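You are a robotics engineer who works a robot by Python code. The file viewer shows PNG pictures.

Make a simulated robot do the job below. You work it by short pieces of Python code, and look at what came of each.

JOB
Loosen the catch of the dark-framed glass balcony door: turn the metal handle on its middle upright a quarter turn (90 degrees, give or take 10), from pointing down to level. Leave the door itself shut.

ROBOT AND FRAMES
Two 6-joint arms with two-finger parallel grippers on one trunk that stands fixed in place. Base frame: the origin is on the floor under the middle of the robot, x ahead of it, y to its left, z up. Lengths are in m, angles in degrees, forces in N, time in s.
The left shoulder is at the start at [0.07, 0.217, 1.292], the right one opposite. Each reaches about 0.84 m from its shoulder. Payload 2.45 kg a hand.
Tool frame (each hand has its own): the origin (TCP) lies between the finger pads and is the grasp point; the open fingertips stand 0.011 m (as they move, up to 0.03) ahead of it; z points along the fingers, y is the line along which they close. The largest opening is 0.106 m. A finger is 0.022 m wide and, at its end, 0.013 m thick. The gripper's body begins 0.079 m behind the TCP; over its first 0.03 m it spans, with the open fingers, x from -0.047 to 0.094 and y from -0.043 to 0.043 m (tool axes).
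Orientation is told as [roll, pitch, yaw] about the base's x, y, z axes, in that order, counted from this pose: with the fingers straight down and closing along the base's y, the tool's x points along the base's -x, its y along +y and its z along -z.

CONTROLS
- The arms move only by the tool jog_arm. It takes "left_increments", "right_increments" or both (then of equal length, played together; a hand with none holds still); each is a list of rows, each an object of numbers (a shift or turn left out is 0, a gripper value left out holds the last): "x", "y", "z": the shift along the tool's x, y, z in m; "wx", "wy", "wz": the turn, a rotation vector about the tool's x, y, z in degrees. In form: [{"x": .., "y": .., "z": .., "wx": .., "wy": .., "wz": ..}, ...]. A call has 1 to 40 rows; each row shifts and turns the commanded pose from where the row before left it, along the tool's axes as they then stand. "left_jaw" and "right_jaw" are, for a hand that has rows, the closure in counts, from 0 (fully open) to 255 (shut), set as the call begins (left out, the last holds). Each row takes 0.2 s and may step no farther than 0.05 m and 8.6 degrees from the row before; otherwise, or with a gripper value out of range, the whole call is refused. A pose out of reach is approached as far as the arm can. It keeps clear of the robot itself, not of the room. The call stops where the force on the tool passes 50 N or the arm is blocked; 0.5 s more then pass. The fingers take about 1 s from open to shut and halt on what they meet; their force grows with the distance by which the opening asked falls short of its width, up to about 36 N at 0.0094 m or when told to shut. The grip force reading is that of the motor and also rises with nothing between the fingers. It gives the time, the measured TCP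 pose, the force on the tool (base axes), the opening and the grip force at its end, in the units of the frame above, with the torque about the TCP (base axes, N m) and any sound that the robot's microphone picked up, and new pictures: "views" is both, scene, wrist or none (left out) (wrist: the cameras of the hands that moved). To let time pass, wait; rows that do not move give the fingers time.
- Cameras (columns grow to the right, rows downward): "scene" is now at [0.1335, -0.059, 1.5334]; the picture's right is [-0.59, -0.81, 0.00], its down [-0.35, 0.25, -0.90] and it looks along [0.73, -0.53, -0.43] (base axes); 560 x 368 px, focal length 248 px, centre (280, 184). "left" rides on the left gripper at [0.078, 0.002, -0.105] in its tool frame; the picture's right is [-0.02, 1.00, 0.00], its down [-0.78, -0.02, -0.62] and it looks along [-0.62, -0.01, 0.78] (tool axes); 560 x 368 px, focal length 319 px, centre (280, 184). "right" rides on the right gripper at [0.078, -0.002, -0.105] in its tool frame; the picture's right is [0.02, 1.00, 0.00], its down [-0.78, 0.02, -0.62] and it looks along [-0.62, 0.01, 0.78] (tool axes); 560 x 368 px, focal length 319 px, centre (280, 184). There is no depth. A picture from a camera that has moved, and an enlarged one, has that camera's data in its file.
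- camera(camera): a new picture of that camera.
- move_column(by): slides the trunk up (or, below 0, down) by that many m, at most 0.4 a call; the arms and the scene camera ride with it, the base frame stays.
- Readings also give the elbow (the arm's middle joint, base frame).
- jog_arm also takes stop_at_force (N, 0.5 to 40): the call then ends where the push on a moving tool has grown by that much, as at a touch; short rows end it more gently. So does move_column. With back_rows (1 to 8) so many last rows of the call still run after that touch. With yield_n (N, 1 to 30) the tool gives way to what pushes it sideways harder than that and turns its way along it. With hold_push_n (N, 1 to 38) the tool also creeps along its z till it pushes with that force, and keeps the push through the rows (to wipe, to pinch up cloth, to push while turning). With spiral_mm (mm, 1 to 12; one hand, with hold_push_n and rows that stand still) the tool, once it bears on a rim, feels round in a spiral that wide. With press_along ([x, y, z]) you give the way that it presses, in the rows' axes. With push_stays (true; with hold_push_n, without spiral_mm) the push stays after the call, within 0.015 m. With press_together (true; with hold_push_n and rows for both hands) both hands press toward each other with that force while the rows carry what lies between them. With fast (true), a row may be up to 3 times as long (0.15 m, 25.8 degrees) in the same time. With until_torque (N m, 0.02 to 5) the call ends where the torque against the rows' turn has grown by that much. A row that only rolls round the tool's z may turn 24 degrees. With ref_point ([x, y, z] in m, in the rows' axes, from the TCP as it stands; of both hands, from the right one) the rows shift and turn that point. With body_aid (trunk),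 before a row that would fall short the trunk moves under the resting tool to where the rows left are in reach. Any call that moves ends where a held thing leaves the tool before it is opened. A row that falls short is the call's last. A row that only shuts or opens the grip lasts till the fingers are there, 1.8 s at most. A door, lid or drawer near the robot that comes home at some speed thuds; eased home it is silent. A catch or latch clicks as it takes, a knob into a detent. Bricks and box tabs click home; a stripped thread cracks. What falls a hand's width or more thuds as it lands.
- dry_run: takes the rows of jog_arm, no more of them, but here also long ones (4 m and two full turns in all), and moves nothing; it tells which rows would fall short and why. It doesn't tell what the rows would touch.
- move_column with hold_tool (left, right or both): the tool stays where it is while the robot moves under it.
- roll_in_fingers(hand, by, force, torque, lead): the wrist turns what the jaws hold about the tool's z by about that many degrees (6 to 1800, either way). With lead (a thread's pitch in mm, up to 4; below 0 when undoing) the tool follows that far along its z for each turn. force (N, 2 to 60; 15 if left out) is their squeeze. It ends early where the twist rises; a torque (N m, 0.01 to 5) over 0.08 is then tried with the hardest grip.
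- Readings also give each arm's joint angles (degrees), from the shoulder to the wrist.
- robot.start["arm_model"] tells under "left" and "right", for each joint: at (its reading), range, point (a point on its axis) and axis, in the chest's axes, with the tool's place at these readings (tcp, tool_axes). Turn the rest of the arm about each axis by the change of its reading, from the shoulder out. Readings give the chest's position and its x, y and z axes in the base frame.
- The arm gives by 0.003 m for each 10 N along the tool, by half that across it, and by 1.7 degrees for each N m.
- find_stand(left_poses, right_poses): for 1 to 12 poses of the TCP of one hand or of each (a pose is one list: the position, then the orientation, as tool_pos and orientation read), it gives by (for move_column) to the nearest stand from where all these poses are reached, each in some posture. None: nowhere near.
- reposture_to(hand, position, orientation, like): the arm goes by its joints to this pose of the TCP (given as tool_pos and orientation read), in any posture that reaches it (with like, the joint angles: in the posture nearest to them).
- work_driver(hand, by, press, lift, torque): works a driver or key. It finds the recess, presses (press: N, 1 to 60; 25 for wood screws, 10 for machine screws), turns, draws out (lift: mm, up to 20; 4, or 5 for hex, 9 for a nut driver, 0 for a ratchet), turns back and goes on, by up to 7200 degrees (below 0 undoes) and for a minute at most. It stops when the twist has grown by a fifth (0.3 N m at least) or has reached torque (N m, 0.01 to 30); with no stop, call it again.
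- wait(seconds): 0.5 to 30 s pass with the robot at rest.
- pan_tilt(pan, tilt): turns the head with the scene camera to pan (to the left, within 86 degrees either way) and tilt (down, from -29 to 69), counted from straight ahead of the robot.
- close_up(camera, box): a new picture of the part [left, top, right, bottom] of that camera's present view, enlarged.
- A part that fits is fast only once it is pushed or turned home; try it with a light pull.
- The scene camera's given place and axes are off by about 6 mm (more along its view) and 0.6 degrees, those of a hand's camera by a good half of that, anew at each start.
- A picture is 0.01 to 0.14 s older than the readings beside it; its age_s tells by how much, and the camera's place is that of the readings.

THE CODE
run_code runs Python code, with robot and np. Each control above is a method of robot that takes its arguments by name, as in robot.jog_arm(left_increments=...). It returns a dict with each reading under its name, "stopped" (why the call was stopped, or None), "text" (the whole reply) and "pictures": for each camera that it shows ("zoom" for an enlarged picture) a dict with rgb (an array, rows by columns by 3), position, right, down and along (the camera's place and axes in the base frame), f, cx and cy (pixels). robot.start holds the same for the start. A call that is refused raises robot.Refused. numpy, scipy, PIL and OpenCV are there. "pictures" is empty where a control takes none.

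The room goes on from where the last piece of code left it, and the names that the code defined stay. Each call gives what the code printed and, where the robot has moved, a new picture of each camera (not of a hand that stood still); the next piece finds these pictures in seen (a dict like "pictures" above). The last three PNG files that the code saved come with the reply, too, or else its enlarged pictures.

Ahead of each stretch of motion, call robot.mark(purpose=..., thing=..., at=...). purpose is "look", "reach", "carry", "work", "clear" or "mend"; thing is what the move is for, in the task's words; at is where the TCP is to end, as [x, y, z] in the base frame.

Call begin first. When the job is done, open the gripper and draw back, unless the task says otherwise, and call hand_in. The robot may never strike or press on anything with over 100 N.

Request:
begin()

```text
The code runs in /workdir/runs/start0.
time: 0.0
left_tool_pos: [0.641, 0.2171, 0.9995]
left_orientation: [0.2, 0.1, 0.0]
left_force: [0.4, 0.0, -0.1]
left_ft_torque: [0.02, 0.02, -0.02]
left_finger_gap: 0.1059
left_grip_force: 0.1
left_joint angles: [52.7, 0.0, 0.0, 57.6, 0.0, -110.2, -0.1]
left_elbow: [0.3258, 0.2166, 1.1355]
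right_tool_pos: [0.401, -0.453, 1.2379]
right_orientation: [0.0, 0.1, 0.0]
right_force: [0.3, 0.0, -0.3]
right_ft_torque: [0.02, 0.0, 0.03]
right_finger_gap: 0.1059
right_grip_force: 0.0
right_joint angles: [10.1, 114.4, 0.0, 102.2, 115.8, -94.8, 11.1]
right_elbow: [0.077, -0.4897, 1.4146]
trunk travel left (down, up): [-0.764, 0.176]
chest position: [0.0034, -0.0021, 1.2919]
chest axes: [[1.0, 0.0002, -0.0031], [-0.0002, 1.0, 0.0012], [0.0031, -0.0012, 1.0]]
head pan, tilt: [-36.0, 25.2]
at 0 s; pictures: scene, right, left
```

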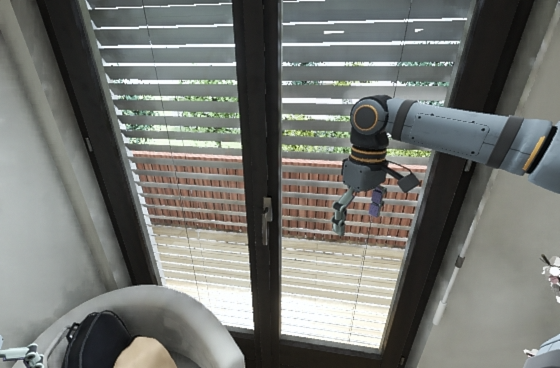

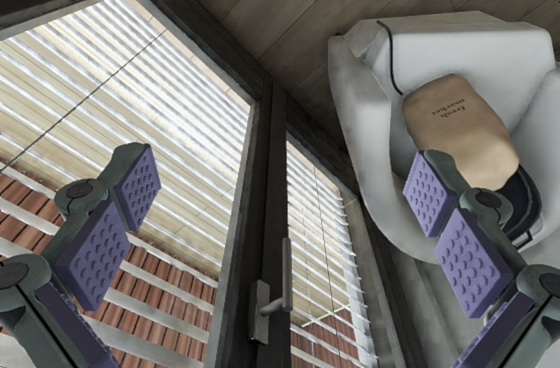

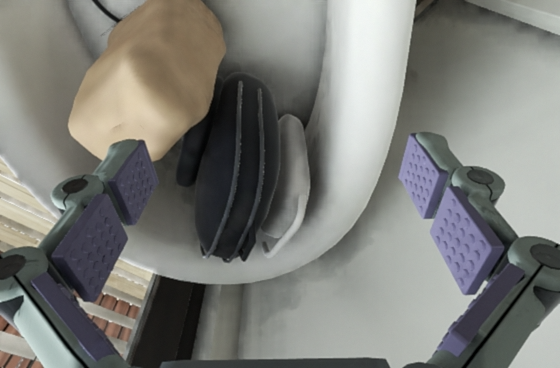

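```python
from PIL import Image
import json
print(robot.start.keys())
for k,p in robot.start['pictures'].items():
    print(k,{a:(b if a!='rgb' else b.shape) for a,b in p.items()})
print(robot.start['arm_model'])
zs=robot.close_up(camera='scene',box=[235,185,305,255])['pictures']['zoom']
zr=robot.close_up(camera='right',box=[210,225,340,355])['pictures']['zoom']
for n,z in (('zs',zs),('zr',zr)):
    print({a:(b if a!='rgb' else b.shape) for a,b in z.items()})
    Image.fromarray(z['rgb']).save(n+'.png')
```

```text
dict_keys(['stopped', 'text', 'time', 'left_tool_pos', 'left_orientation', 'left_force', 'left_ft_torque', 'left_finger_gap', 'left_grip_force', 'left_joint angles', 'left_elbow', 'right_tool_pos', 'right_orientation', 'right_force', 'right_ft_torque', 'right_finger_gap', 'right_grip_force', 'right_joint angles', 'right_elbow', 'trunk travel left (down, up)', 'chest position', 'chest axes', 'head pan, tilt', 'pictures', 'arm_model'])
scene {'position': array([ 0.1335, -0.059 ,  1.5334]), 'right': array([-0.5878, -0.809 ,  0.0009]), 'down': array([-0.3472,  0.2513, -0.9035]), 'along': array([ 0.7307, -0.5314, -0.4286]), 'f': 248.5, 'cx': 280.0, 'cy': 184.0, 'age_s': 0.074, 'rgb': (368, 560, 3)}
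right {'position': array([ 0.3228, -0.4554,  1.3439]), 'right': array([-2.170e-02,  9.998e-01,  8.000e-04]), 'down': array([0.7834, 0.0165, 0.6212]), 'along': array([ 0.6211,  0.0142, -0.7836]), 'f': 318.6, 'cx': 280.0, 'cy': 184.0, 'age_s': 0.094, 'rgb': (368, 560, 3)}
left {'position': array([0.5637, 0.217 , 1.1063]), 'right': array([0.0221, 0.9998, 0.0029]), 'down': array([ 0.7834, -0.0191,  0.6212]), 'along': array([ 0.6211, -0.0115, -0.7837]), 'f': 318.6, 'cx': 280.0, 'cy': 184.0, 'age_s': 0.087, 'rgb': (368, 560, 3)}
{'left': {'at': [52.71, 0.0, 0.0, 57.61, -0.03, -110.2, -0.05], 'range': [[-66.0, 170.0], [-23.0, 147.0], [0.0, 0.0], [2.0, 144.0], [-164.0, 164.0], [-115.0, 55.0], [-172.0, 172.0]], 'point': [[0.066, 0.1492, 0.0005], [0.066, 0.2182, 0.0004], [0.1372, 0.2181, -0.0535], [0.3212, 0.218, -0.1556], [0.4282, 0.218, -0.1472], [0.6335, 0.2181, -0.0704], [0.6338, 0.218, -0.1254]], 'axis': [[0.0, -1.0, 0.0012], [0.6034, 0.0009, 0.7974], [0.0, 0.0, 0.0], [0.0, -1.0, 0.0012], [-0.9367, -0.0004, -0.3502], [0.0001, -1.0, 0.0008], [-0.0051, 0.0008, 1.0]], 'slides': [False, False, False, False, False, False, False], 'tcp': [0.6346, 0.2179, -0.2874], 'tool_axes': [[-1.0, 0.0008, -0.0051], [0.0008, 1.0, -0.0008], [0.0051, -0.0008, -1.0]]}, 'right': {'at': [10.11, 114.36, 0.0, 102.19, 115.77, -94.79, 11.12], 'range': [[-66.0, 170.0], [-23.0, 147.0], [0.0, 0.0], [2.0, 144.0], [-164.0, 164.0], [-115.0, 55.0], [-172.0, 172.0]], 'point': [[0.066, -0.1461, 0.0008], [0.066, -0.2152, 0.0009], [0.0594, -0.2965, 0.0372], [0.0732, -0.4861, 0.1273], [0.1781, -0.4926, 0.1493], [0.3923, -0.4504, 0.1687], [0.3926, -0.4505, 0.1137]], 'axis': [[0.0, -1.0, 0.0012], [-0.9839, -0.0002, -0.1785], [0.0, 0.0, 0.0], [-0.1626, 0.4136, 0.8958], [0.9773, 0.1925, 0.0885], [0.193, -0.9812, 0.0027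], [0.0055, -0.0016, -1.0]], 'slides': [False, False, False, False, False, False, False], 'tcp': [0.3935, -0.4507, -0.0483], 'tool_axes': [[-1.0, -0.0002, -0.0055], [-0.0002, 1.0, -0.0016], [0.0055, -0.0016, -1.0]]}}
{'position': array([ 0.1335, -0.059 ,  1.5334]), 'right': array([-0.5878, -0.809 ,  0.0009]), 'down': array([-0.3472,  0.2513, -0.9035]), 'along': array([ 0.7307, -0.5314, -0.4286]), 'f': 1306.6, 'cx': 332.6, 'cy': -5.3, 'age_s': 0.074, 'rgb': (368, 560, 3)}
{'position': array([ 0.3228, -0.4554,  1.3439]), 'right': array([-2.170e-02,  9.998e-01,  8.000e-04]), 'down': array([0.7834, 0.0165, 0.6212]), 'along': array([ 0.6211,  0.0142, -0.7836]), 'f': 901.9, 'cx': 294.2, 'cy': -116.1, 'age_s': 0.094, 'rgb': (368, 560, 3)}
at 0 s; pictures: zs.png, zr.png
```

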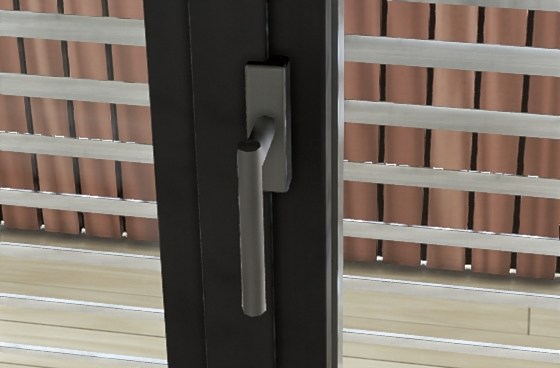

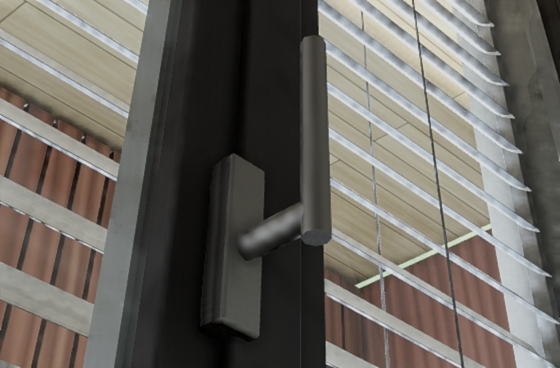

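```python
def ray(p,u,v):
    d=p['along']+p['right']*(u-p['cx'])/p['f']+p['down']*(v-p['cy'])/p['f']
    return np.array(p['position']),d/np.linalg.norm(d)
def tri(*rs):
    A=np.zeros((3,3));b=np.zeros(3)
    for o,d in rs:
        M=np.eye(3)-np.outer(d,d);A+=M;b+=M@o
    x=np.linalg.solve(A,b)
    return x,[round(float(np.linalg.norm(np.cross(x-o,d))),4) for o,d in rs]
def proj(p,x):
    v=np.array(x)-p['position'];z=v@p['along']
    return np.array([p['cx']+p['f']*(v@p['right'])/z,p['cy']+p['f']*(v@p['down'])/z])
np.set_printoptions(precision=4,suppress=True)
for n,a,b in (('top',(248,145),(316,237)),('bot',(254,311),(313,41)),('neckbase',(265,128),(246,246)),('plateTL',(246,65),(259,338)),('plateTR',(284,67),(220,322)),('plateBR',(286,192),(232,154))):
    print(n,*tri(ray(zs,*a),ray(zr,*b)))
zs2=robot.close_up(camera='scene',box=[250,190,285,250])['pictures']['zoom']
zr2=robot.close_up(camera='right',box=[240,270,310,350])['pictures']['zoom']
S=robot.start['pictures']['scene'];Rr=robot.start['pictures']['right']
Image.fromarray(S['rgb']).resize((1680,1104),Image.LANCZOS).save('S.png')
Image.fromarray(zs2['rgb']).resize((1120,736),Image.LANCZOS).save('zs2.png')
Image.fromarray(zr2['rgb']).resize((1120,736),Image.LANCZOS).save('zr2.png')
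```

```text
top [ 0.7419 -0.4342  1.0944] [0.0046, 0.0046]
bot [ 0.7424 -0.4339  0.9626] [0.0052, 0.0052]
neckbase [ 0.7775 -0.4701  1.0781] [0.0058, 0.0058]
plateTL [ 0.785  -0.4617  1.1247] [0.0047, 0.0047]
plateTR [ 0.7685 -0.481   1.1246] [0.0049, 0.0049]
plateBR [ 0.7701 -0.4808  1.0257] [0.0053, 0.0053]
at 0 s; pictures: S.png, zs2.png, zr2.png
```

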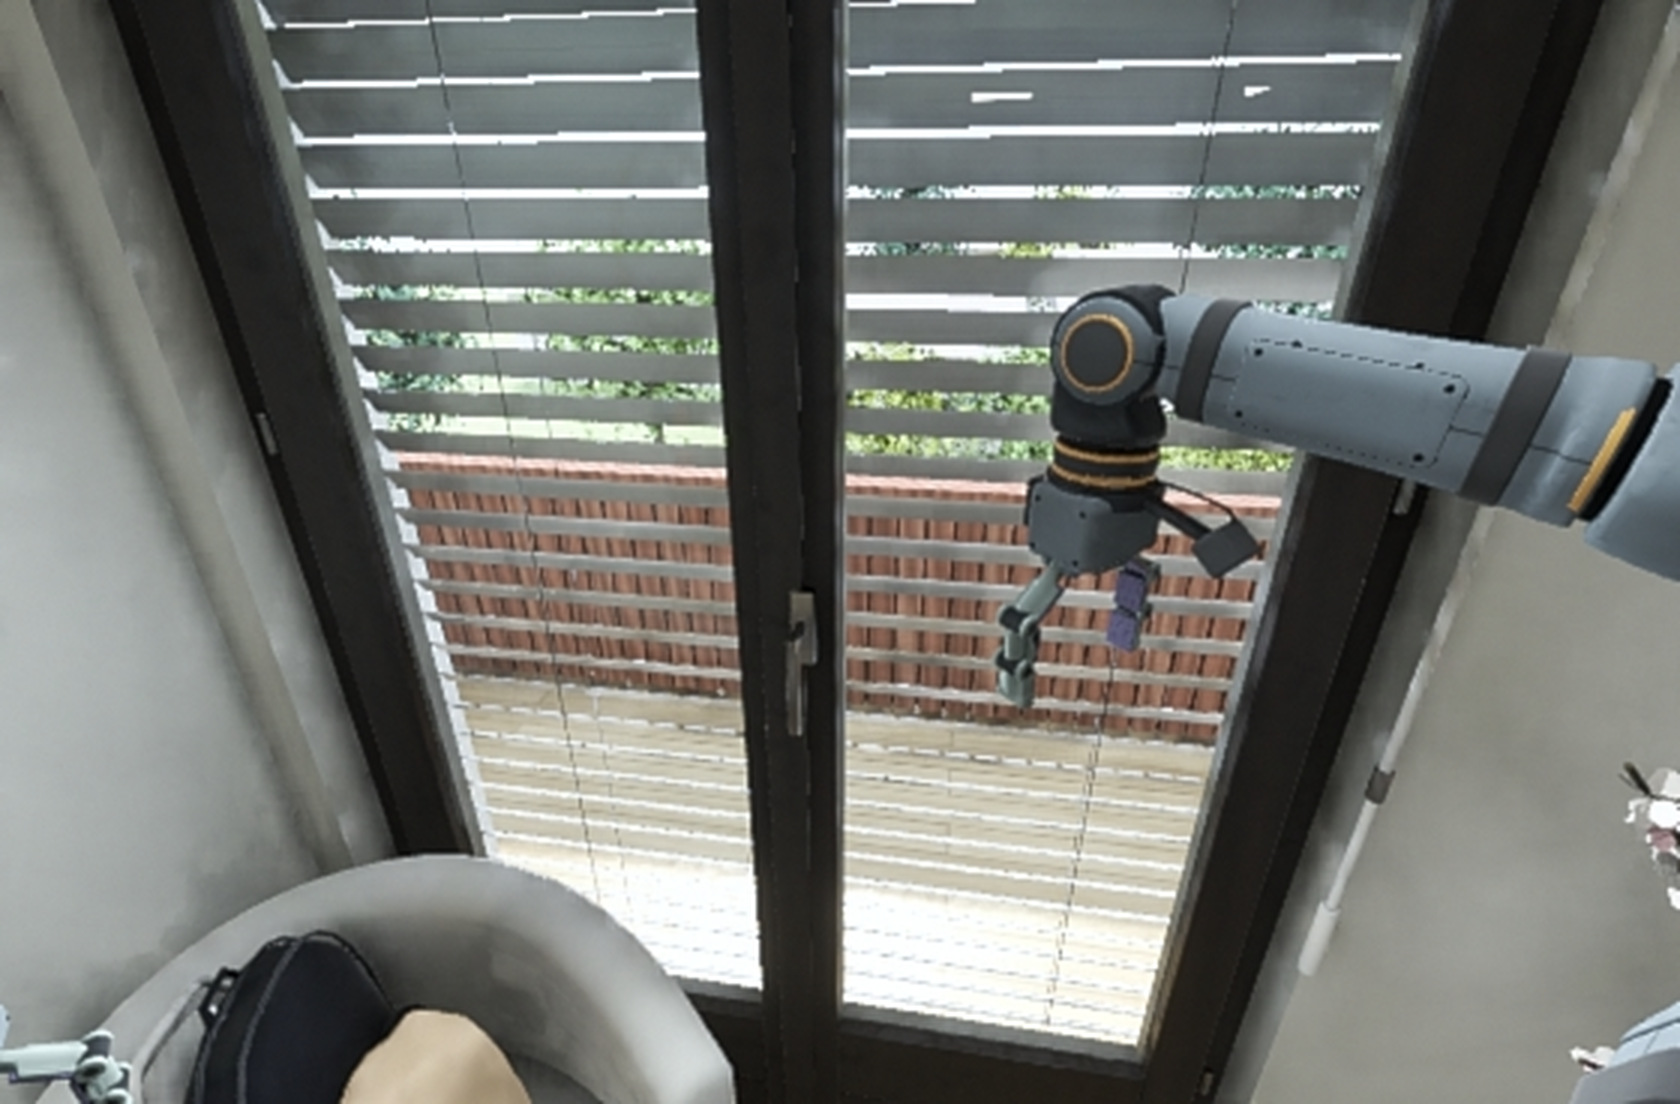

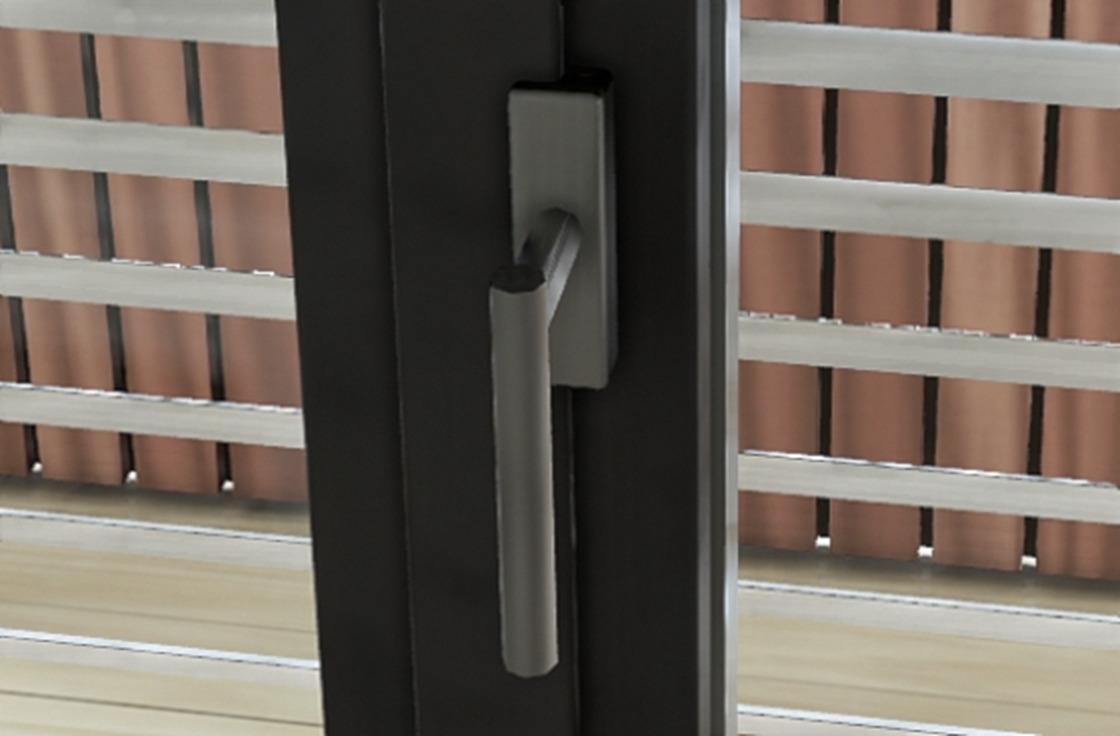

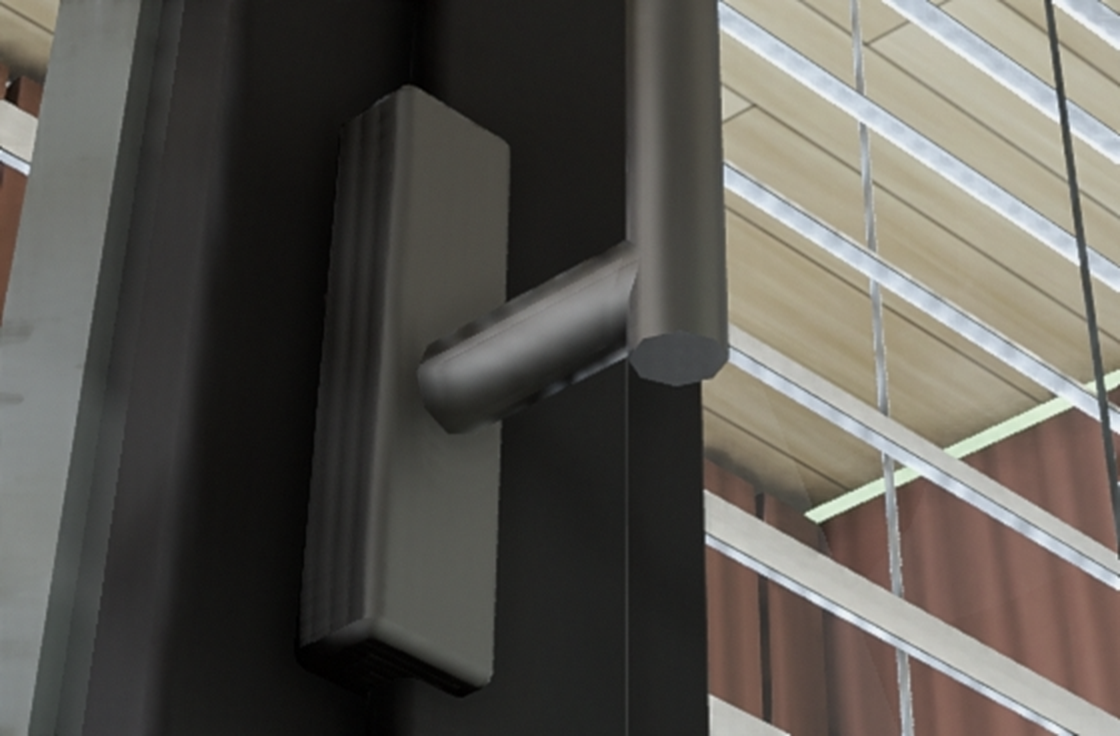

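```python
def hdir(p,a,b):
    n=np.cross(ray(p,*a)[1],ray(p,*b)[1]);d=np.cross(n,[0,0,1]);d/=np.linalg.norm(d)
    if d[0]<0:d=-d
    return np.degrees(np.arctan2(d[1],d[0]))
print(hdir(S,(843/3,1003/3),(1138/3,1047/3)))
z1=robot.close_up(camera='scene',box=[210,290,410,368])['pictures']['zoom']
z2=robot.close_up(camera='right',box=[120,0,380,210])['pictures']['zoom']
Image.fromarray(z1['rgb']).resize((1120,736),Image.LANCZOS).save('z1.png')
g=(255*(z2['rgb']/255.)**0.6).astype(np.uint8)
Image.fromarray(g).resize((1120,736),Image.LANCZOS).save('z2.png')
for n,a,b in (('top',(517,278),(678,358)),('plTL',(511,90),(490,680)),('plTR',(604,96),(374,620)),('plBR',(605,386),(408,87)),('neck',(556,232),(455,385))):
    print(n,*tri(ray(zs2,a[0]/2,a[1]/2),ray(zr2,b[0]/2,b[1]/2)))
```

```text
45.3312688486738
top [ 0.7411 -0.434   1.0949] [0.0049, 0.0049]
plTL [ 0.7858 -0.4621  1.124 ] [0.0044, 0.0044]
plTR [ 0.7646 -0.4797  1.1254] [0.0041, 0.0041]
plBR [ 0.7686 -0.48    1.0269] [0.0052, 0.0052]
neck [ 0.7759 -0.4693  1.0799] [0.0048, 0.0048]
at 0 s; pictures: z1.png, z2.png
```

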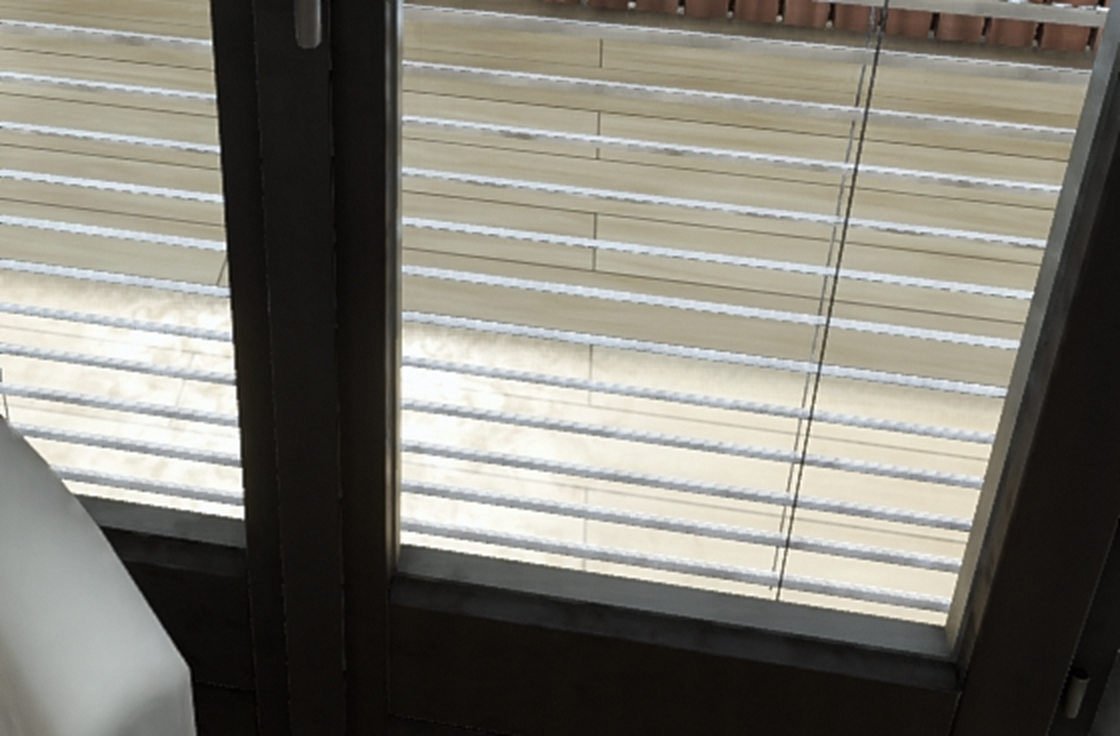

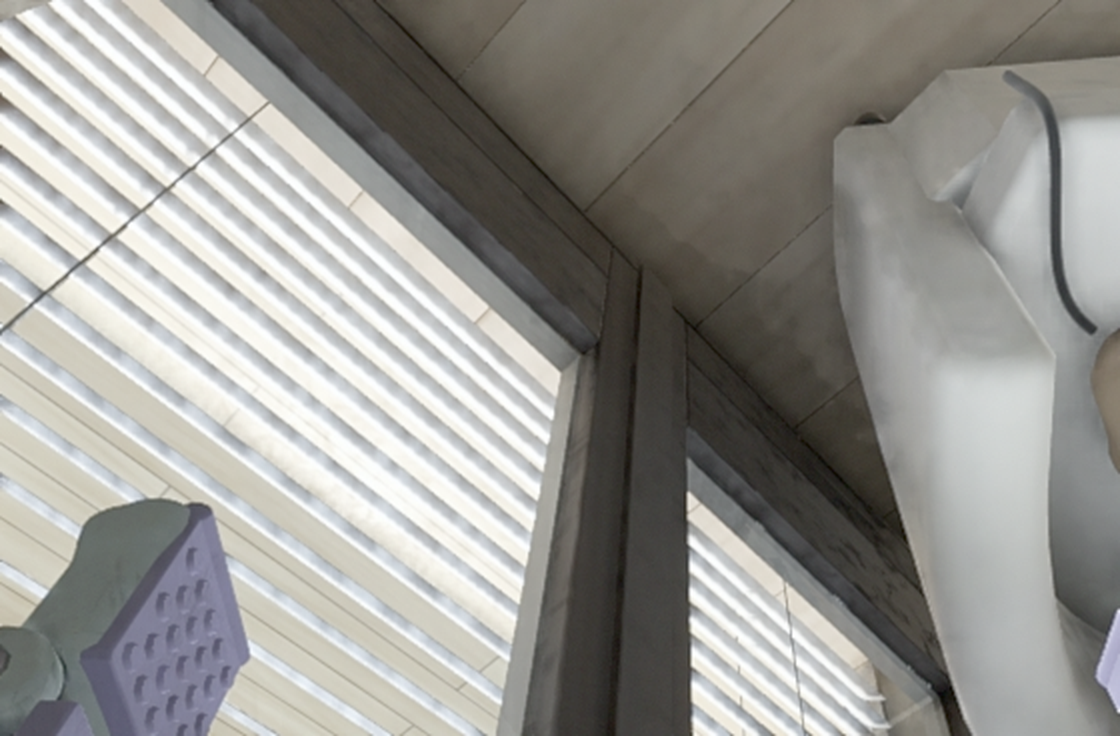

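```python
h=lambda p,a,b:hdir(p,(a[0]/2,a[1]/2),(b[0]/2,b[1]/2))
print(h(z1,(400,545),(945,626)),h(z1,(76,494),(945,626)),h(z1,(400,572),(950,657)))
print(h(z2,(150,0),(559,371)),h(z2,(378,0),(890,535)),h(z2,(336,0),(606,270)))
from scipy.spatial.transform import Rotation as Rot
R0=np.diag([-1.,1,-1])
def toR(o): return Rot.from_euler('xyz',o,degrees=True).as_matrix()@R0
def toO(R): return Rot.from_matrix(R@R0.T).as_euler('xyz',degrees=True)
import inspect
print([m for m in dir(robot) if not m.startswith('_')])
```

```text
45.344995561203085 45.14605587364131 45.16037435224053
45.442499911714236 44.2677210955099 45.04500148834137
['Refused', 'start']
at 0 s; pictures: none, as the robot has not moved
```

```python
a=np.radians(45.2); t=np.array([np.cos(a),np.sin(a),0]); n=np.array([np.sin(a),-np.cos(a),0]); up=np.array([0,0,1.])
piv=np.array([0.7415,-0.434,1.078])
def rows_from(poses):
    rows=[]
    for (p0,Ra),(p1,Rb) in zip(poses[:-1],poses[1:]):
        d=Ra.T@(p1-p0); w=Rot.from_matrix(Ra.T@Rb).as_rotvec(degrees=True)
        rows.append(dict(zip(('x','y','z','wx','wy','wz'),map(float,[*d,*w]))))
    return rows
def line(p0,Ra,p1,Rb,N,ease=True):
    w=Rot.from_matrix(Ra.T@Rb).as_rotvec()
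    out=[]
    for s in np.linspace(0,1,N+1):
        if ease: s=0.5*s+0.5*(3*s*s-2*s**3)
        out.append((p0+(p1-p0)*s,Ra@Rot.from_rotvec(w*s).as_matrix()))
    return out
def arc(p,R,c,ax,deg,N):
    out=[]
    for s in np.linspace(0,1,N+1):
        Q=Rot.from_rotvec(ax*np.radians(deg)*s).as_matrix()
        out.append((c+Q@(p-c),Q@R))
    return out
p0=np.array(robot.start['right_tool_pos']);Rs=toR(robot.start['right_orientation'])
Rg=np.column_stack([-up,t,n]); print(np.linalg.det(Rg),toO(Rg))
g=piv-0.065*up; pre=g-0.10*n
print(np.degrees(Rot.from_matrix(Rs.T@Rg).magnitude()))
for sgn in (-1,1):
    P=line(p0,Rs,pre,Rg,16)+line(pre,Rg,g,Rg,4)[1:]+arc(g,Rg,piv,n,sgn*90,12)[1:]
    print(robot.dry_run(right_increments=rows_from(P))['text'])
# own model
M=robot.start['arm_model']['right'];C=np.array(robot.start['chest position']);CA=np.array(robot.start['chest axes']).T
def fk(q):
    R=np.eye(3);p=np.zeros(3);pts=[]
    for i in range(7):
        ax=np.array(M['axis'][i]);pt=np.array(M['point'][i]);pts.append(C+CA@(R@pt+p))
        if np.linalg.norm(ax)<.5: continue
        Q=Rot.from_rotvec(ax/np.linalg.norm(ax)*np.radians(q[i]-M['at'][i])).as_matrix()
        p=p+R@(pt-Q@pt);R=R@Q
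    return C+CA@(R@np.array(M['tcp'])+p),CA@R@np.array(M['tool_axes']).T,pts
from scipy.optimize import least_squares
def ik(p,R,q0):
    def f(x):
        q=np.insert(x,2,0);a,b,_=fk(q)
        return np.r_[a-p,0.3*Rot.from_matrix(b@R.T).as_rotvec()]
    r=least_squares(f,np.delete(q0,2));return np.insert(r.x,2,0),np.linalg.norm(r.fun)
for sgn in (-1,1):
    P=line(p0,Rs,pre,Rg,16)+line(pre,Rg,g,Rg,4)[1:]+arc(g,Rg,piv,n,sgn*90,12)[1:]
    q=np.array(M['at'])
    for i,(p,R) in enumerate(P):
        q,e=ik(p,R,q)
        if i%2==0 and (sgn<0 or i>20): print(i,q.round(1),round(e,4),fk(q)[2][3].round(2),fk(q)[2][5].round(2))
```

```text
solution.py:74: UserWarning: Gimbal lock detected. Setting third angle to zero since it is not possible to uniquely determine all angles.
1.0 [-44.8 -90.    0. ]
98.43611208332472
right hand would fall short: row 10, 11, 12, 13, 14, 15, 16, 18, 19 (row 10: joint 2 at its end (1 is at the shoulder); short by 0.021 m and 5.0 degrees; another posture of the arm reaches the last pose; with body_aid the robot looks for a place from which the rows are in reach)
right hand would fall short: row 10, 11, 12, 13, 14, 15, 16, 18, 19, 21, 22, 23, 24, 25, 26, 27, 28, 29, 30, 31, 32 (row 10: joint 2 at its end (1 is at the shoulder); short by 0.021 m and 5.0 degrees; another posture of the arm reaches the last pose; with body_aid the robot looks for a place from which the rows are in reach)
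0 [  8.1 115.9   0.  101.5 116.9 -93.   10.4] 0.0 [ 0.08 -0.48  1.43] [ 0.4  -0.45  1.45]
2 [  9.5 111.5   0.  106.8 108.4 -87.2  18.6] 0.0 [ 0.08 -0.49  1.41] [ 0.4  -0.43  1.43]
4 [  8.9 106.1   0.  113.7  94.1 -79.7  31. ] 0.0 [ 0.09 -0.5   1.38] [ 0.39 -0.4   1.4 ]
6 [ -1.3 111.7   0.  120.   78.8 -63.   50.9] 0.0 [ 0.1  -0.49  1.4 ] [ 0.39 -0.37  1.34]
8 [-20.6 133.3   0.  122.2  54.5 -45.2  93.8] 0.0 [ 0.17 -0.43  1.47] [ 0.4  -0.33  1.28]
10 [-40.5 156.5   0.  117.5  33.7 -49.9 140.4] 0.0 [ 0.27 -0.34  1.48] [ 0.42 -0.29  1.2 ]
12 [-57.6 171.4   0.  105.9  36.2 -61.4 159.9] 0.0 [ 0.33 -0.26  1.42] [ 0.45 -0.25  1.12]
14 [-71.8 178.3   0.   90.4  43.3 -69.8 164.6] 0.0 [ 0.36 -0.23  1.36] [ 0.49 -0.23  1.06]
16 [-82.7 180.9   0.   75.3  47.9 -74.8 163.9] 0.0 [ 0.37 -0.21  1.3 ] [ 0.52 -0.21  1.01]
18 [-86.9 176.5   0.   63.6  45.2 -68.4 159.4] 0.0 [ 0.37 -0.24  1.28] [ 0.55 -0.25  1.01]
20 [-93.6 173.2   0.   47.1  45.4 -59.9 153.6] 0.0 [ 0.36 -0.25  1.24] [ 0.59 -0.28  1.01]
22 [-91.  171.6   0.   52.7  42.5 -61.4 141.6] 0.0 [ 0.36 -0.26  1.26] [ 0.58 -0.29  1.02]
24 [-88.  169.8   0.   58.1  39.7 -62.9 128.9] 0.0 [ 0.36 -0.27  1.27] [ 0.56 -0.3   1.02]
26 [-84.7 168.1   0.   63.1  37.2 -64.2 115.4] 0.0 [ 0.36 -0.28  1.29] [ 0.56 -0.31  1.03]
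28 [-81.3 166.6   0.   67.6  35.2 -65.1 101.1] 0.0 [ 0.36 -0.29  1.31] [ 0.55 -0.32  1.05]
30 [-77.8 165.3   0.   71.4  33.8 -65.6  86. ] 0.0 [ 0.36 -0.29  1.32] [ 0.54 -0.33  1.06]
32 [-74.6 164.6   0.   74.3  33.  -65.8  70.4] 0.0 [ 0.35 -0.3   1.34] [ 0.54 -0.33  1.08]
22 [-95.7 174.6   0.   41.9  48.3 -58.3 165.2] 0.0 [ 0.36 -0.24  1.23] [ 0.6  -0.27  1.02]
24 [-97.1 175.9   0.   37.4  51.1 -57.  176.7] 0.0 [ 0.36 -0.24  1.23] [ 0.61 -0.26  1.02]
26 [-97.3 176.9   0.   34.5  53.4 -56.  188.6] 0.0 [ 0.36 -0.23  1.22] [ 0.62 -0.25  1.03]
28 [-96.3 177.6   0.   33.9  55.  -55.5 201.4] 0.0 [ 0.36 -0.23  1.23] [ 0.63 -0.24  1.05]
30 [-93.8 178.1   0.   35.7  55.7 -55.5 215.5] 0.0 [ 0.36 -0.23  1.24] [ 0.63 -0.24  1.06]
32 [-90.2 178.2   0.   39.5  55.6 -55.8 230.7] 0.0 [ 0.37 -0.23  1.26] [ 0.63 -0.23  1.08]
at 0 s; pictures: scene
```

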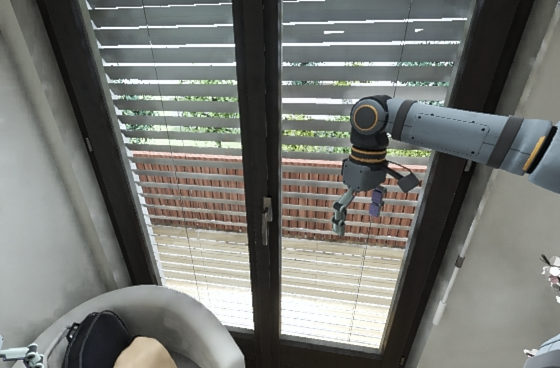

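```python
import warnings;warnings.filterwarnings('ignore')
rng=np.random.default_rng(0);lo,hi=np.array(M['range']).T
def allik(p,R,N=60):
    out=[]
    for _ in range(N):
        q,e=ik(p,R,rng.uniform(lo,hi));q=(q+180)%360-180
        if e<1e-4 and not any(np.abs(q-o).max()<1 for o in out): out.append(q)
    return out
Ru=np.column_stack([up,-t,n])
for nm,R in (('camdown',Rg),('camup',Ru)):
    for q in allik(pre,R):
        ok=bool(np.all(q>=lo-1e-6)&np.all(q<=hi+1e-6));print(nm,q.round(1),ok)
        if ok:
            for sgn in (-1,1):
                qq=q.copy()
                for i,(p,Rx) in enumerate(line(pre,R,g,R,4)[1:]+arc(g,R,piv,n,sgn*90,12)[1:]):
                    qq,e=ik(p,Rx,qq)
                    if i in(3,9,15):print('    ',sgn,i,qq.round(1),round(e,4),fk(qq)[2][3].round(2))
```

```text
camdown [ 86.   -0.8   0.  -53.5  50.4  68.  -24.5] False
camdown [ -82.7 -179.1    0.    75.3 -132.1   74.8  -16. ] False
camdown [ 18.7  -0.9   0.   75.3 -86.9 -45.2  84.4] True
     -1 3 [ 37.    6.8   0.   47.1 -91.2 -40.5  98.7] 0.0 [ 0.27 -0.25  1.07]
     -1 9 [ 28.4  11.9   0.   63.1 -77.2 -39.5  41.9] 0.0 [ 0.23 -0.28  1.05]
     -1 15 [ 25.8  15.4   0.   74.3 -63.8 -41.7 -16. ] 0.0 [ 0.22 -0.3   1.05]
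     1 3 [ 37.    6.8   0.   47.1 -91.2 -40.5  98.7] 0.0 [ 0.27 -0.25  1.07]
     1 9 [ 46.7   3.1   0.   34.5 -97.4 -43.  147.9] 0.0 [ 0.31 -0.23  1.11]
     1 15 [ 48.6   1.8   0.   39.5 -90.8 -43.5 182.7] 0.0 [ 0.31 -0.23  1.12]
camdown [ -82.7 -179.1    0.    75.3   47.9  -74.8  163.9] False
camdown [  86.    -0.8    0.   -53.5 -129.6  -68.   155.5] False
camdown [ 18.7  -0.9   0.   75.3  93.1  45.2 -95.7] True
     -1 3 [ 37.    6.8   0.   47.1  88.8  40.5 -81.3] 0.0 [ 0.27 -0.25  1.07]
     -1 9 [  28.4   11.9    0.    63.1  102.8   39.5 -138.1] 0.0 [ 0.23 -0.28  1.05]
     -1 15 [  25.8   15.4    0.    74.3  116.2   41.7 -196. ] 0.0 [ 0.22 -0.3   1.05]
     1 3 [ 37.    6.8   0.   47.1  88.8  40.5 -81.3] 0.0 [ 0.27 -0.25  1.07]
     1 9 [ 46.7   3.1   0.   34.5  82.6  43.  -32.1] 0.0 [ 0.31 -0.23  1.11]
     1 15 [48.6  1.8  0.  39.5 89.2 43.4  2.7] 0.0 [ 0.31 -0.23  1.12]
camdown [-149.9 -179.2    0.   -53.5   82.9  -45.7   99.1] False
camup [18.7 -0.9  0.  75.3 93.1 45.2 84.4] True
     -1 3 [37.   6.8  0.  47.1 88.8 40.5 98.8] 0.0 [ 0.27 -0.25  1.07]
     -1 9 [ 28.4  11.8   0.   63.1 102.8  39.5  41.9] 0.0 [ 0.23 -0.28  1.05]
     -1 15 [ 25.8  15.4   0.   74.3 116.2  41.7 -16. ] 0.0 [ 0.22 -0.3   1.05]
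     1 3 [37.   6.8  0.  47.1 88.8 40.5 98.8] 0.0 [ 0.27 -0.25  1.07]
     1 9 [ 46.8   3.1   0.   34.5  82.6  43.  147.9] 0.0 [ 0.31 -0.23  1.11]
     1 15 [ 48.6   1.8   0.   39.6  89.3  43.4 182.6] 0.0 [ 0.31 -0.23  1.12]
camup [ -82.7 -179.1    0.    75.3   47.9  -74.8  -16.1] False
camup [ 85.9  -0.8   0.  -53.4  50.5  68.  155.5] False
camup [ 18.7  -0.9   0.   75.3 -86.9 -45.2 -95.6] True
     -1 3 [ 37.    6.8   0.   47.1 -91.2 -40.5 -81.2] 0.0 [ 0.27 -0.25  1.07]
     -1 9 [  28.4   11.8    0.    63.1  -77.2  -39.5 -138.1] 0.0 [ 0.23 -0.28  1.05]
     -1 15 [  25.8   15.4    0.    74.3  -63.8  -41.7 -196. ] 0.0 [ 0.22 -0.3   1.05]
     1 3 [ 37.    6.8   0.   47.1 -91.2 -40.5 -81.2] 0.0 [ 0.27 -0.25  1.07]
     1 9 [ 46.8   3.1   0.   34.5 -97.4 -43.  -32.1] 0.0 [ 0.31 -0.23  1.11]
     1 15 [ 48.6   1.8   0.   39.5 -90.7 -43.5   2.7] 0.0 [ 0.31 -0.23  1.12]
camup [ -82.7 -179.1    0.    75.3 -132.1   74.7  163.9] False
camup [-149.9 -179.2    0.   -53.4   82.9  -45.7  -80.9] False
camup [  85.9   -0.8    0.   -53.4 -129.6  -68.   -24.5] False
at 0 s; pictures: none, as the robot has not moved
```

```python
q0,_=ik(p0,Rs,np.array(M['at']))
qA,_=ik(pre,Rg,np.array([18.7,-0.9,0,75.3,-86.9,-45.2,84.4]))
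qB,_=ik(pre,Ru,np.array([18.7,-0.9,0,75.3,93.1,45.2,84.4]))
for nm,qe in(('A',qA),('B',qB)):
    print(nm);L=0;W=0;pp=None
    for s in np.linspace(0,1,11):
        p,R,pts=fk(q0+(qe-q0)*s)
        if pp is not None: L+=np.linalg.norm(p-pp[0]);W+=np.degrees(Rot.from_matrix(pp[1].T@R).magnitude())
        pp=(p,R)
        print(round(s,1),p.round(3),'z',R[:,2].round(2),'x',R[:,0].round(2),'door dist',round((piv-p)@n,3),'elbow',pts[3].round(2))
    print(L,W)
```

```text
A
0.0 [ 0.401 -0.453  1.238] z [-0. -0. -1.] x [-1.  0.  0.] door dist 0.228 elbow [ 0.08 -0.48  1.43]
0.1 [ 0.444 -0.514  1.203] z [ 0.17 -0.13 -0.98] x [-0.97  0.15 -0.19] door dist 0.155 elbow [ 0.09 -0.51  1.37]
0.2 [ 0.481 -0.566  1.169] z [ 0.31 -0.27 -0.91] x [-0.88  0.28 -0.38] door dist 0.091 elbow [ 0.1  -0.51  1.31]
0.3 [ 0.512 -0.607  1.135] z [ 0.4  -0.4  -0.82] x [-0.76  0.36 -0.54] door dist 0.041 elbow [ 0.11 -0.51  1.25]
0.4 [ 0.537 -0.632  1.1  ] z [ 0.46 -0.53 -0.72] x [-0.61  0.4  -0.68] door dist 0.005 elbow [ 0.12 -0.5   1.2 ]
0.5 [ 0.558 -0.639  1.068] z [ 0.48 -0.64 -0.6 ] x [-0.46  0.39 -0.79] door dist -0.014 elbow [ 0.14 -0.47  1.14]
0.6 [ 0.577 -0.626  1.039] z [ 0.5  -0.72 -0.48] x [-0.33  0.35 -0.88] door dist -0.018 elbow [ 0.15 -0.43  1.1 ]
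0.7 [ 0.598 -0.591  1.017] z [ 0.52 -0.78 -0.35] x [-0.23  0.27 -0.94] door dist -0.008 elbow [ 0.16 -0.38  1.06]
0.8 [ 0.621 -0.534  1.004] z [ 0.56 -0.79 -0.23] x [-0.14  0.18 -0.97] door dist 0.015 elbow [ 0.18 -0.33  1.04]
0.9 [ 0.646 -0.458  1.002] z [ 0.63 -0.77 -0.11] x [-0.07  0.08 -0.99] door dist 0.051 elbow [ 0.19 -0.27  1.02]
1.0 [ 0.671 -0.364  1.013] z [ 0.71 -0.7   0.  ] x [ 0.  0. -1.] door dist 0.1 elbow [ 0.19 -0.21  1.02]
0.6290483624521441 110.9633245406964
B
0.0 [ 0.401 -0.453  1.238] z [-0. -0. -1.] x [-1.  0.  0.] door dist 0.228 elbow [ 0.08 -0.48  1.43]
0.1 [ 0.467 -0.442  1.211] z [ 0.27  0.2  -0.94] x [-0.95  0.19 -0.24] door dist 0.189 elbow [ 0.09 -0.51  1.37]
0.2 [ 0.528 -0.433  1.199] z [ 0.52  0.35 -0.78] x [-0.83  0.43 -0.36] door dist 0.152 elbow [ 0.1  -0.51  1.31]
0.3 [ 0.583 -0.429  1.194] z [ 0.72  0.42 -0.55] x [-0.65  0.68 -0.34] door dist 0.116 elbow [ 0.11 -0.51  1.25]
0.4 [ 0.627 -0.432  1.192] z [ 0.87  0.39 -0.3 ] x [-0.45  0.87 -0.18] door dist 0.082 elbow [ 0.12 -0.5   1.2 ]
0.5 [ 0.661 -0.44   1.183] z [ 0.96  0.28 -0.07] x [-0.27  0.96  0.07] door dist 0.053 elbow [ 0.14 -0.47  1.14]
0.6 [ 0.683 -0.448  1.165] z [0.99 0.09 0.1 ] x [-0.13  0.93  0.36] door dist 0.031 elbow [ 0.15 -0.43  1.1 ]
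0.7 [ 0.695 -0.449  1.136] z [ 0.97 -0.13  0.2 ] x [-0.03  0.78  0.63] door dist 0.022 elbow [ 0.16 -0.38  1.06]
0.8 [ 0.697 -0.438  1.097] z [ 0.91 -0.35  0.2 ] x [0.03 0.55 0.84] door dist 0.029 elbow [ 0.18 -0.33  1.04]
0.9 [ 0.688 -0.41   1.054] z [ 0.82 -0.55  0.13] x [0.03 0.27 0.96] door dist 0.054 elbow [ 0.19 -0.27  1.02]
1.0 [ 0.671 -0.364  1.013] z [ 0.71 -0.7   0.  ] x [-0. -0.  1.] door dist 0.1 elbow [ 0.19 -0.21  1.02]
0.4887558191452906 216.03985375025644
at 0 s; pictures: none, as the robot has not moved
```

```python
idx=[0,1,3,4,5,6];K=3
def qs(c,s):
    q=q0+(qA-q0)*s
    q=q.copy();q[idx]+=sum(c.reshape(K,6)[k]*np.sin((k+1)*np.pi*s) for k in range(K));return q
def cost(c,N=16):
    Q=[qs(c,s) for s in np.linspace(0,1,N+1)];F=[fk(q) for q in Q];r=[]
    for i in range(N):
        r+=list((F[i+1][0]-F[i][0])/0.36)
        r+=list(Rot.from_matrix(F[i][1].T@F[i+1][1]).as_rotvec()/1.72*0.8)
        r+=list((Q[i+1]-Q[i])/250*0.7)
        r+=list(np.maximum(0,lo+10-Q[i])[idx]/50)+list(np.maximum(0,Q[i]-hi+10)[idx]/50)
        r.append(max(0,Q[i][5]+30)/50)
    return np.array(r)
sol=least_squares(cost,np.zeros(K*6),x_scale=10)
NP=24;P=[];Qp=[]
for s in np.linspace(0,1,NP+1):
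    s=0.5*s+0.5*(3*s*s-2*s**3);q=qs(sol.x,s);p,R,pts=fk(q);P.append((p,R));Qp.append(q)
    print(p.round(3),'z',R[:,2].round(2),'dd',round((piv-p)@n,3),q.round(0),pts[3].round(2))
rows=rows_from(P)
print(sum(np.linalg.norm([r['x'],r['y'],r['z']]) for r in rows),sum(np.linalg.norm([r['wx'],r['wy'],r['wz']]) for r in rows),max(np.linalg.norm([r['wx'],r['wy'],r['wz']]) for r in rows))
print(robot.dry_run(right_increments=rows)['text'])
print(robot.dry_run(right_increments=rows_from(P+line(pre,Rg,g,Rg,3)[1:]+arc(g,Rg,piv,n,-90,12)[1:]))['text'])
```

```text
[ 0.401 -0.453  1.238] z [-0. -0. -1.] dd 0.228 [  8. 116.   0. 102. 117. -93.  10.] [ 0.08 -0.48  1.43]
[ 0.407 -0.453  1.23 ] z [ 0.03 -0.01 -1.  ] dd 0.224 [  9. 113.   0. 103. 113. -92.  13.] [ 0.08 -0.49  1.41]
[ 0.414 -0.453  1.222] z [ 0.08 -0.03 -1.  ] dd 0.219 [ 11. 110.   0. 105. 109. -91.  16.] [ 0.08 -0.5   1.4 ]
[ 0.424 -0.451  1.214] z [ 0.13 -0.04 -0.99] dd 0.213 [ 12. 106.   0. 107. 104. -90.  19.] [ 0.08 -0.5   1.38]
[ 0.435 -0.448  1.205] z [ 0.19 -0.06 -0.98] dd 0.208 [ 14. 102.   0. 109.  99. -90.  22.] [ 0.08 -0.51  1.36]
[ 0.448 -0.444  1.197] z [ 0.26 -0.09 -0.96] dd 0.201 [ 15.  97.   0. 111.  92. -89.  26.] [ 0.09 -0.51  1.33]
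[ 0.462 -0.44   1.187] z [ 0.32 -0.12 -0.94] dd 0.194 [ 16.  92.   0. 113.  84. -89.  29.] [ 0.1  -0.51  1.31]
[ 0.476 -0.437  1.177] z [ 0.38 -0.16 -0.91] dd 0.187 [ 16.  86.   0. 116.  75. -90.  32.] [ 0.1  -0.51  1.28]
[ 0.49  -0.434  1.166] z [ 0.44 -0.21 -0.87] dd 0.179 [ 16.  80.   0. 118.  65. -91.  35.] [ 0.11 -0.51  1.25]
[ 0.504 -0.431  1.154] z [ 0.5  -0.26 -0.82] dd 0.171 [ 15.  73.   0. 120.  54. -91.  36.] [ 0.12 -0.5   1.22]
[ 0.519 -0.427  1.141] z [ 0.56 -0.3  -0.77] dd 0.163 [ 14.  66.   0. 121.  43. -91.  37.] [ 0.13 -0.49  1.18]
[ 0.533 -0.423  1.128] z [ 0.61 -0.34 -0.71] dd 0.156 [ 13.  58.   0. 121.  31. -90.  37.] [ 0.13 -0.47  1.14]
[ 0.548 -0.418  1.115] z [ 0.66 -0.38 -0.65] dd 0.149 [ 11.  49.   0. 121.  20. -88.  36.] [ 0.14 -0.44  1.11]
[ 0.562 -0.413  1.103] z [ 0.7  -0.42 -0.58] dd 0.142 [ 10.  41.   0. 120.   8. -83.  35.] [ 0.14 -0.41  1.08]
[ 0.576 -0.409  1.092] z [ 0.73 -0.46 -0.5 ] dd 0.135 [  9.  33.   0. 118.  -3. -78.  35.] [ 0.14 -0.38  1.05]
[ 0.589 -0.405  1.081] z [ 0.75 -0.5  -0.43] dd 0.129 [  9.  25.   0. 115. -14. -72.  35.] [ 0.14 -0.34  1.03]
[ 0.601 -0.401  1.071] z [ 0.75 -0.55 -0.36] dd 0.123 [  9.  18.   0. 111. -24. -66.  37.] [ 0.14 -0.31  1.02]
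[ 0.613 -0.395  1.062] z [ 0.75 -0.59 -0.3 ] dd 0.118 [ 10.  13.   0. 107. -34. -60.  40.] [ 0.15 -0.28  1.01]
[ 0.624 -0.39   1.052] z [ 0.74 -0.62 -0.25] dd 0.115 [ 11.   8.   0. 102. -43. -55.  45.] [ 0.15 -0.26  1.01]
[ 0.634 -0.385  1.043] z [ 0.73 -0.65 -0.2 ] dd 0.111 [ 12.   5.   0.  97. -52. -52.  51.] [ 0.16 -0.24  1.01]
[ 0.643 -0.38   1.035] z [ 0.72 -0.68 -0.15] dd 0.108 [ 14.   3.   0.  92. -61. -49.  58.] [ 0.17 -0.23  1.01]
[ 0.651 -0.376  1.028] z [ 0.71 -0.69 -0.11] dd 0.105 [ 15.   1.   0.  87. -68. -48.  66.] [ 0.18 -0.22  1.01]
[ 0.659 -0.372  1.022] z [ 0.71 -0.7  -0.07] dd 0.102 [ 16.   0.   0.  83. -76. -47.  73.] [ 0.18 -0.22  1.02]
[ 0.665 -0.368  1.017] z [ 0.71 -0.71 -0.03] dd 0.101 [ 18.  -0.   0.  79. -82. -46.  79.] [ 0.19 -0.22  1.02]
[ 0.671 -0.364  1.013] z [ 0.71 -0.7   0.  ] dd 0.1 [ 19.  -1.   0.  75. -87. -45.  84.] [ 0.19 -0.21  1.02]
0.36494541831409694 99.62921938245569 5.749501641021002
every row is in reach
every row is in reach
at 0 s; pictures: scene
```

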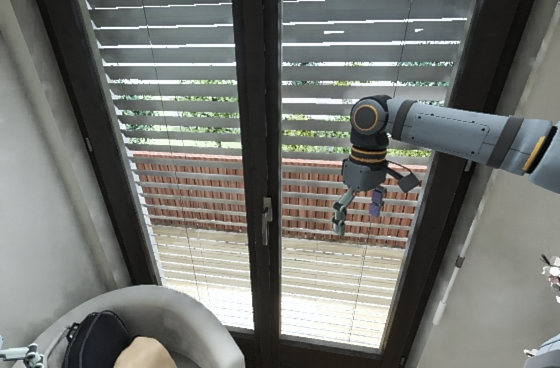

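```python
for b in ((835,140),(840,300),(930,355),(1053,355)):
    print(b,*tri(ray(z1,189/2,665/2),ray(z2,b[0]/2,b[1]/2)))
Lp=robot.start['pictures']['left']
print('bag top',*tri(ray(S,140,338),ray(Lp,128,158)))
print('backpack',*tri(ray(S,104,312),ray(Lp,225,250)))
```

```text
(835, 140) [ 0.558  -0.3029  0.6386] [0.0738, 0.0738]
(840, 300) [ 0.6733 -0.3016  0.5004] [0.0254, 0.0254]
(930, 355) [ 0.6363 -0.2671  0.6214] [0.002, 0.002]
(1053, 355) [ 0.5692 -0.236   0.7563] [0.0082, 0.0082]
bag top [0.803  0.0053 0.7464] [0.0033, 0.0033]
backpack [1.0393 0.1011 0.7015] [0.0038, 0.0038]
at 0 s; pictures: none, as the robot has not moved
```

```python
robot.mark(purpose='reach',thing='metal handle of the balcony door',at=[float(v) for v in pre])
r=robot.jog_arm(right_increments=rows,right_jaw=110,views='both')
print(r['text'])
```

```text
time: 2.1
left_tool_pos: [0.6409, 0.2169, 0.9996]
left_orientation: [0.2, 0.1, 0.0]
left_force: [-0.1, -0.3, -0.5]
left_ft_torque: [-0.03, 0.02, -0.02]
left_finger_gap: 0.1059
left_grip_force: 0.1
left_joint angles: [52.7, 0.0, 0.0, 57.6, -0.1, -110.3, 0.0]
left_elbow: [0.3259, 0.2151, 1.1354]
right_tool_pos: [0.449, -0.442, 1.2]
right_orientation: [-3.9, -15.3, -5.0]
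right_force: [-0.1, 1.0, 0.5]
right_ft_torque: [-0.01, 0.02, 0.01]
right_finger_gap: 0.0596
right_grip_force: 0.1
right_joint angles: [17.2, 95.0, 0.0, 111.8, 90.5, -92.0, 26.4]
right_elbow: [0.0913, -0.5109, 1.3231]
right hand out of reach, approached as far as the arm can: row 6 (row 6: the arm can't take that pose from this posture; short by 0.016 m and 5.0 degrees)
right joints allow a turn about the tool's z of: [140.0, -190.0]
trunk travel left (down, up): [-0.764, 0.176]
chest position: [0.0035, -0.002, 1.2921]
chest axes: [[1.0, 0.0, -0.0032], [0.0, 1.0, 0.001], [0.0032, -0.001, 1.0]]
head pan, tilt: [-36.0, 25.2]
at 2 s; pictures: scene, right
```

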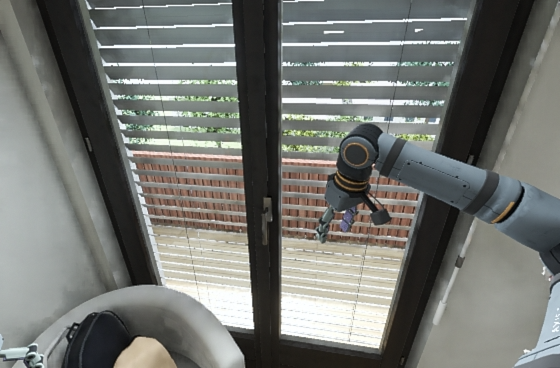

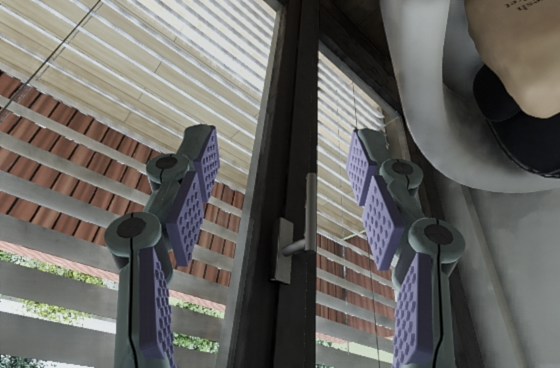

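```python
qc=np.array(r['right_joint angles']);pc=np.array(r['right_tool_pos'])
z3=robot.close_up(camera='right',box=[240,160,350,295])['pictures']['zoom']
Image.fromarray(z3['rgb']).resize((1120,736),Image.LANCZOS).save('z3.png')
for k in (9,10,11,12,14,16,20,24):
    out=[]
    for s in np.linspace(0,1,21):
        p,R,_=fk(qc+(Qp[k]-qc)*s);d=P[k][0]-pc;d/=np.linalg.norm(d)
        out.append((np.linalg.norm(np.cross(p-pc,d)),(piv-p)@n))
    out=np.array(out);print(k,Qp[k].round(0),'max dev',out[:,0].max().round(3),'min dd',out[:,1].min().round(3))
```

```text
9 [ 15.  73.   0. 120.  54. -91.  36.] max dev 0.007 min dd 0.171
10 [ 14.  66.   0. 121.  43. -91.  37.] max dev 0.011 min dd 0.163
11 [ 13.  58.   0. 121.  31. -90.  37.] max dev 0.014 min dd 0.156
12 [ 11.  49.   0. 121.  20. -88.  36.] max dev 0.017 min dd 0.149
14 [  9.  33.   0. 118.  -3. -78.  35.] max dev 0.023 min dd 0.13
16 [  9.  18.   0. 111. -24. -66.  37.] max dev 0.04 min dd 0.103
20 [ 14.   3.   0.  92. -61. -49.  58.] max dev 0.115 min dd 0.038
24 [ 19.  -1.   0.  75. -87. -45.  84.] max dev 0.184 min dd -0.006
at 2 s; pictures: z3.png
```

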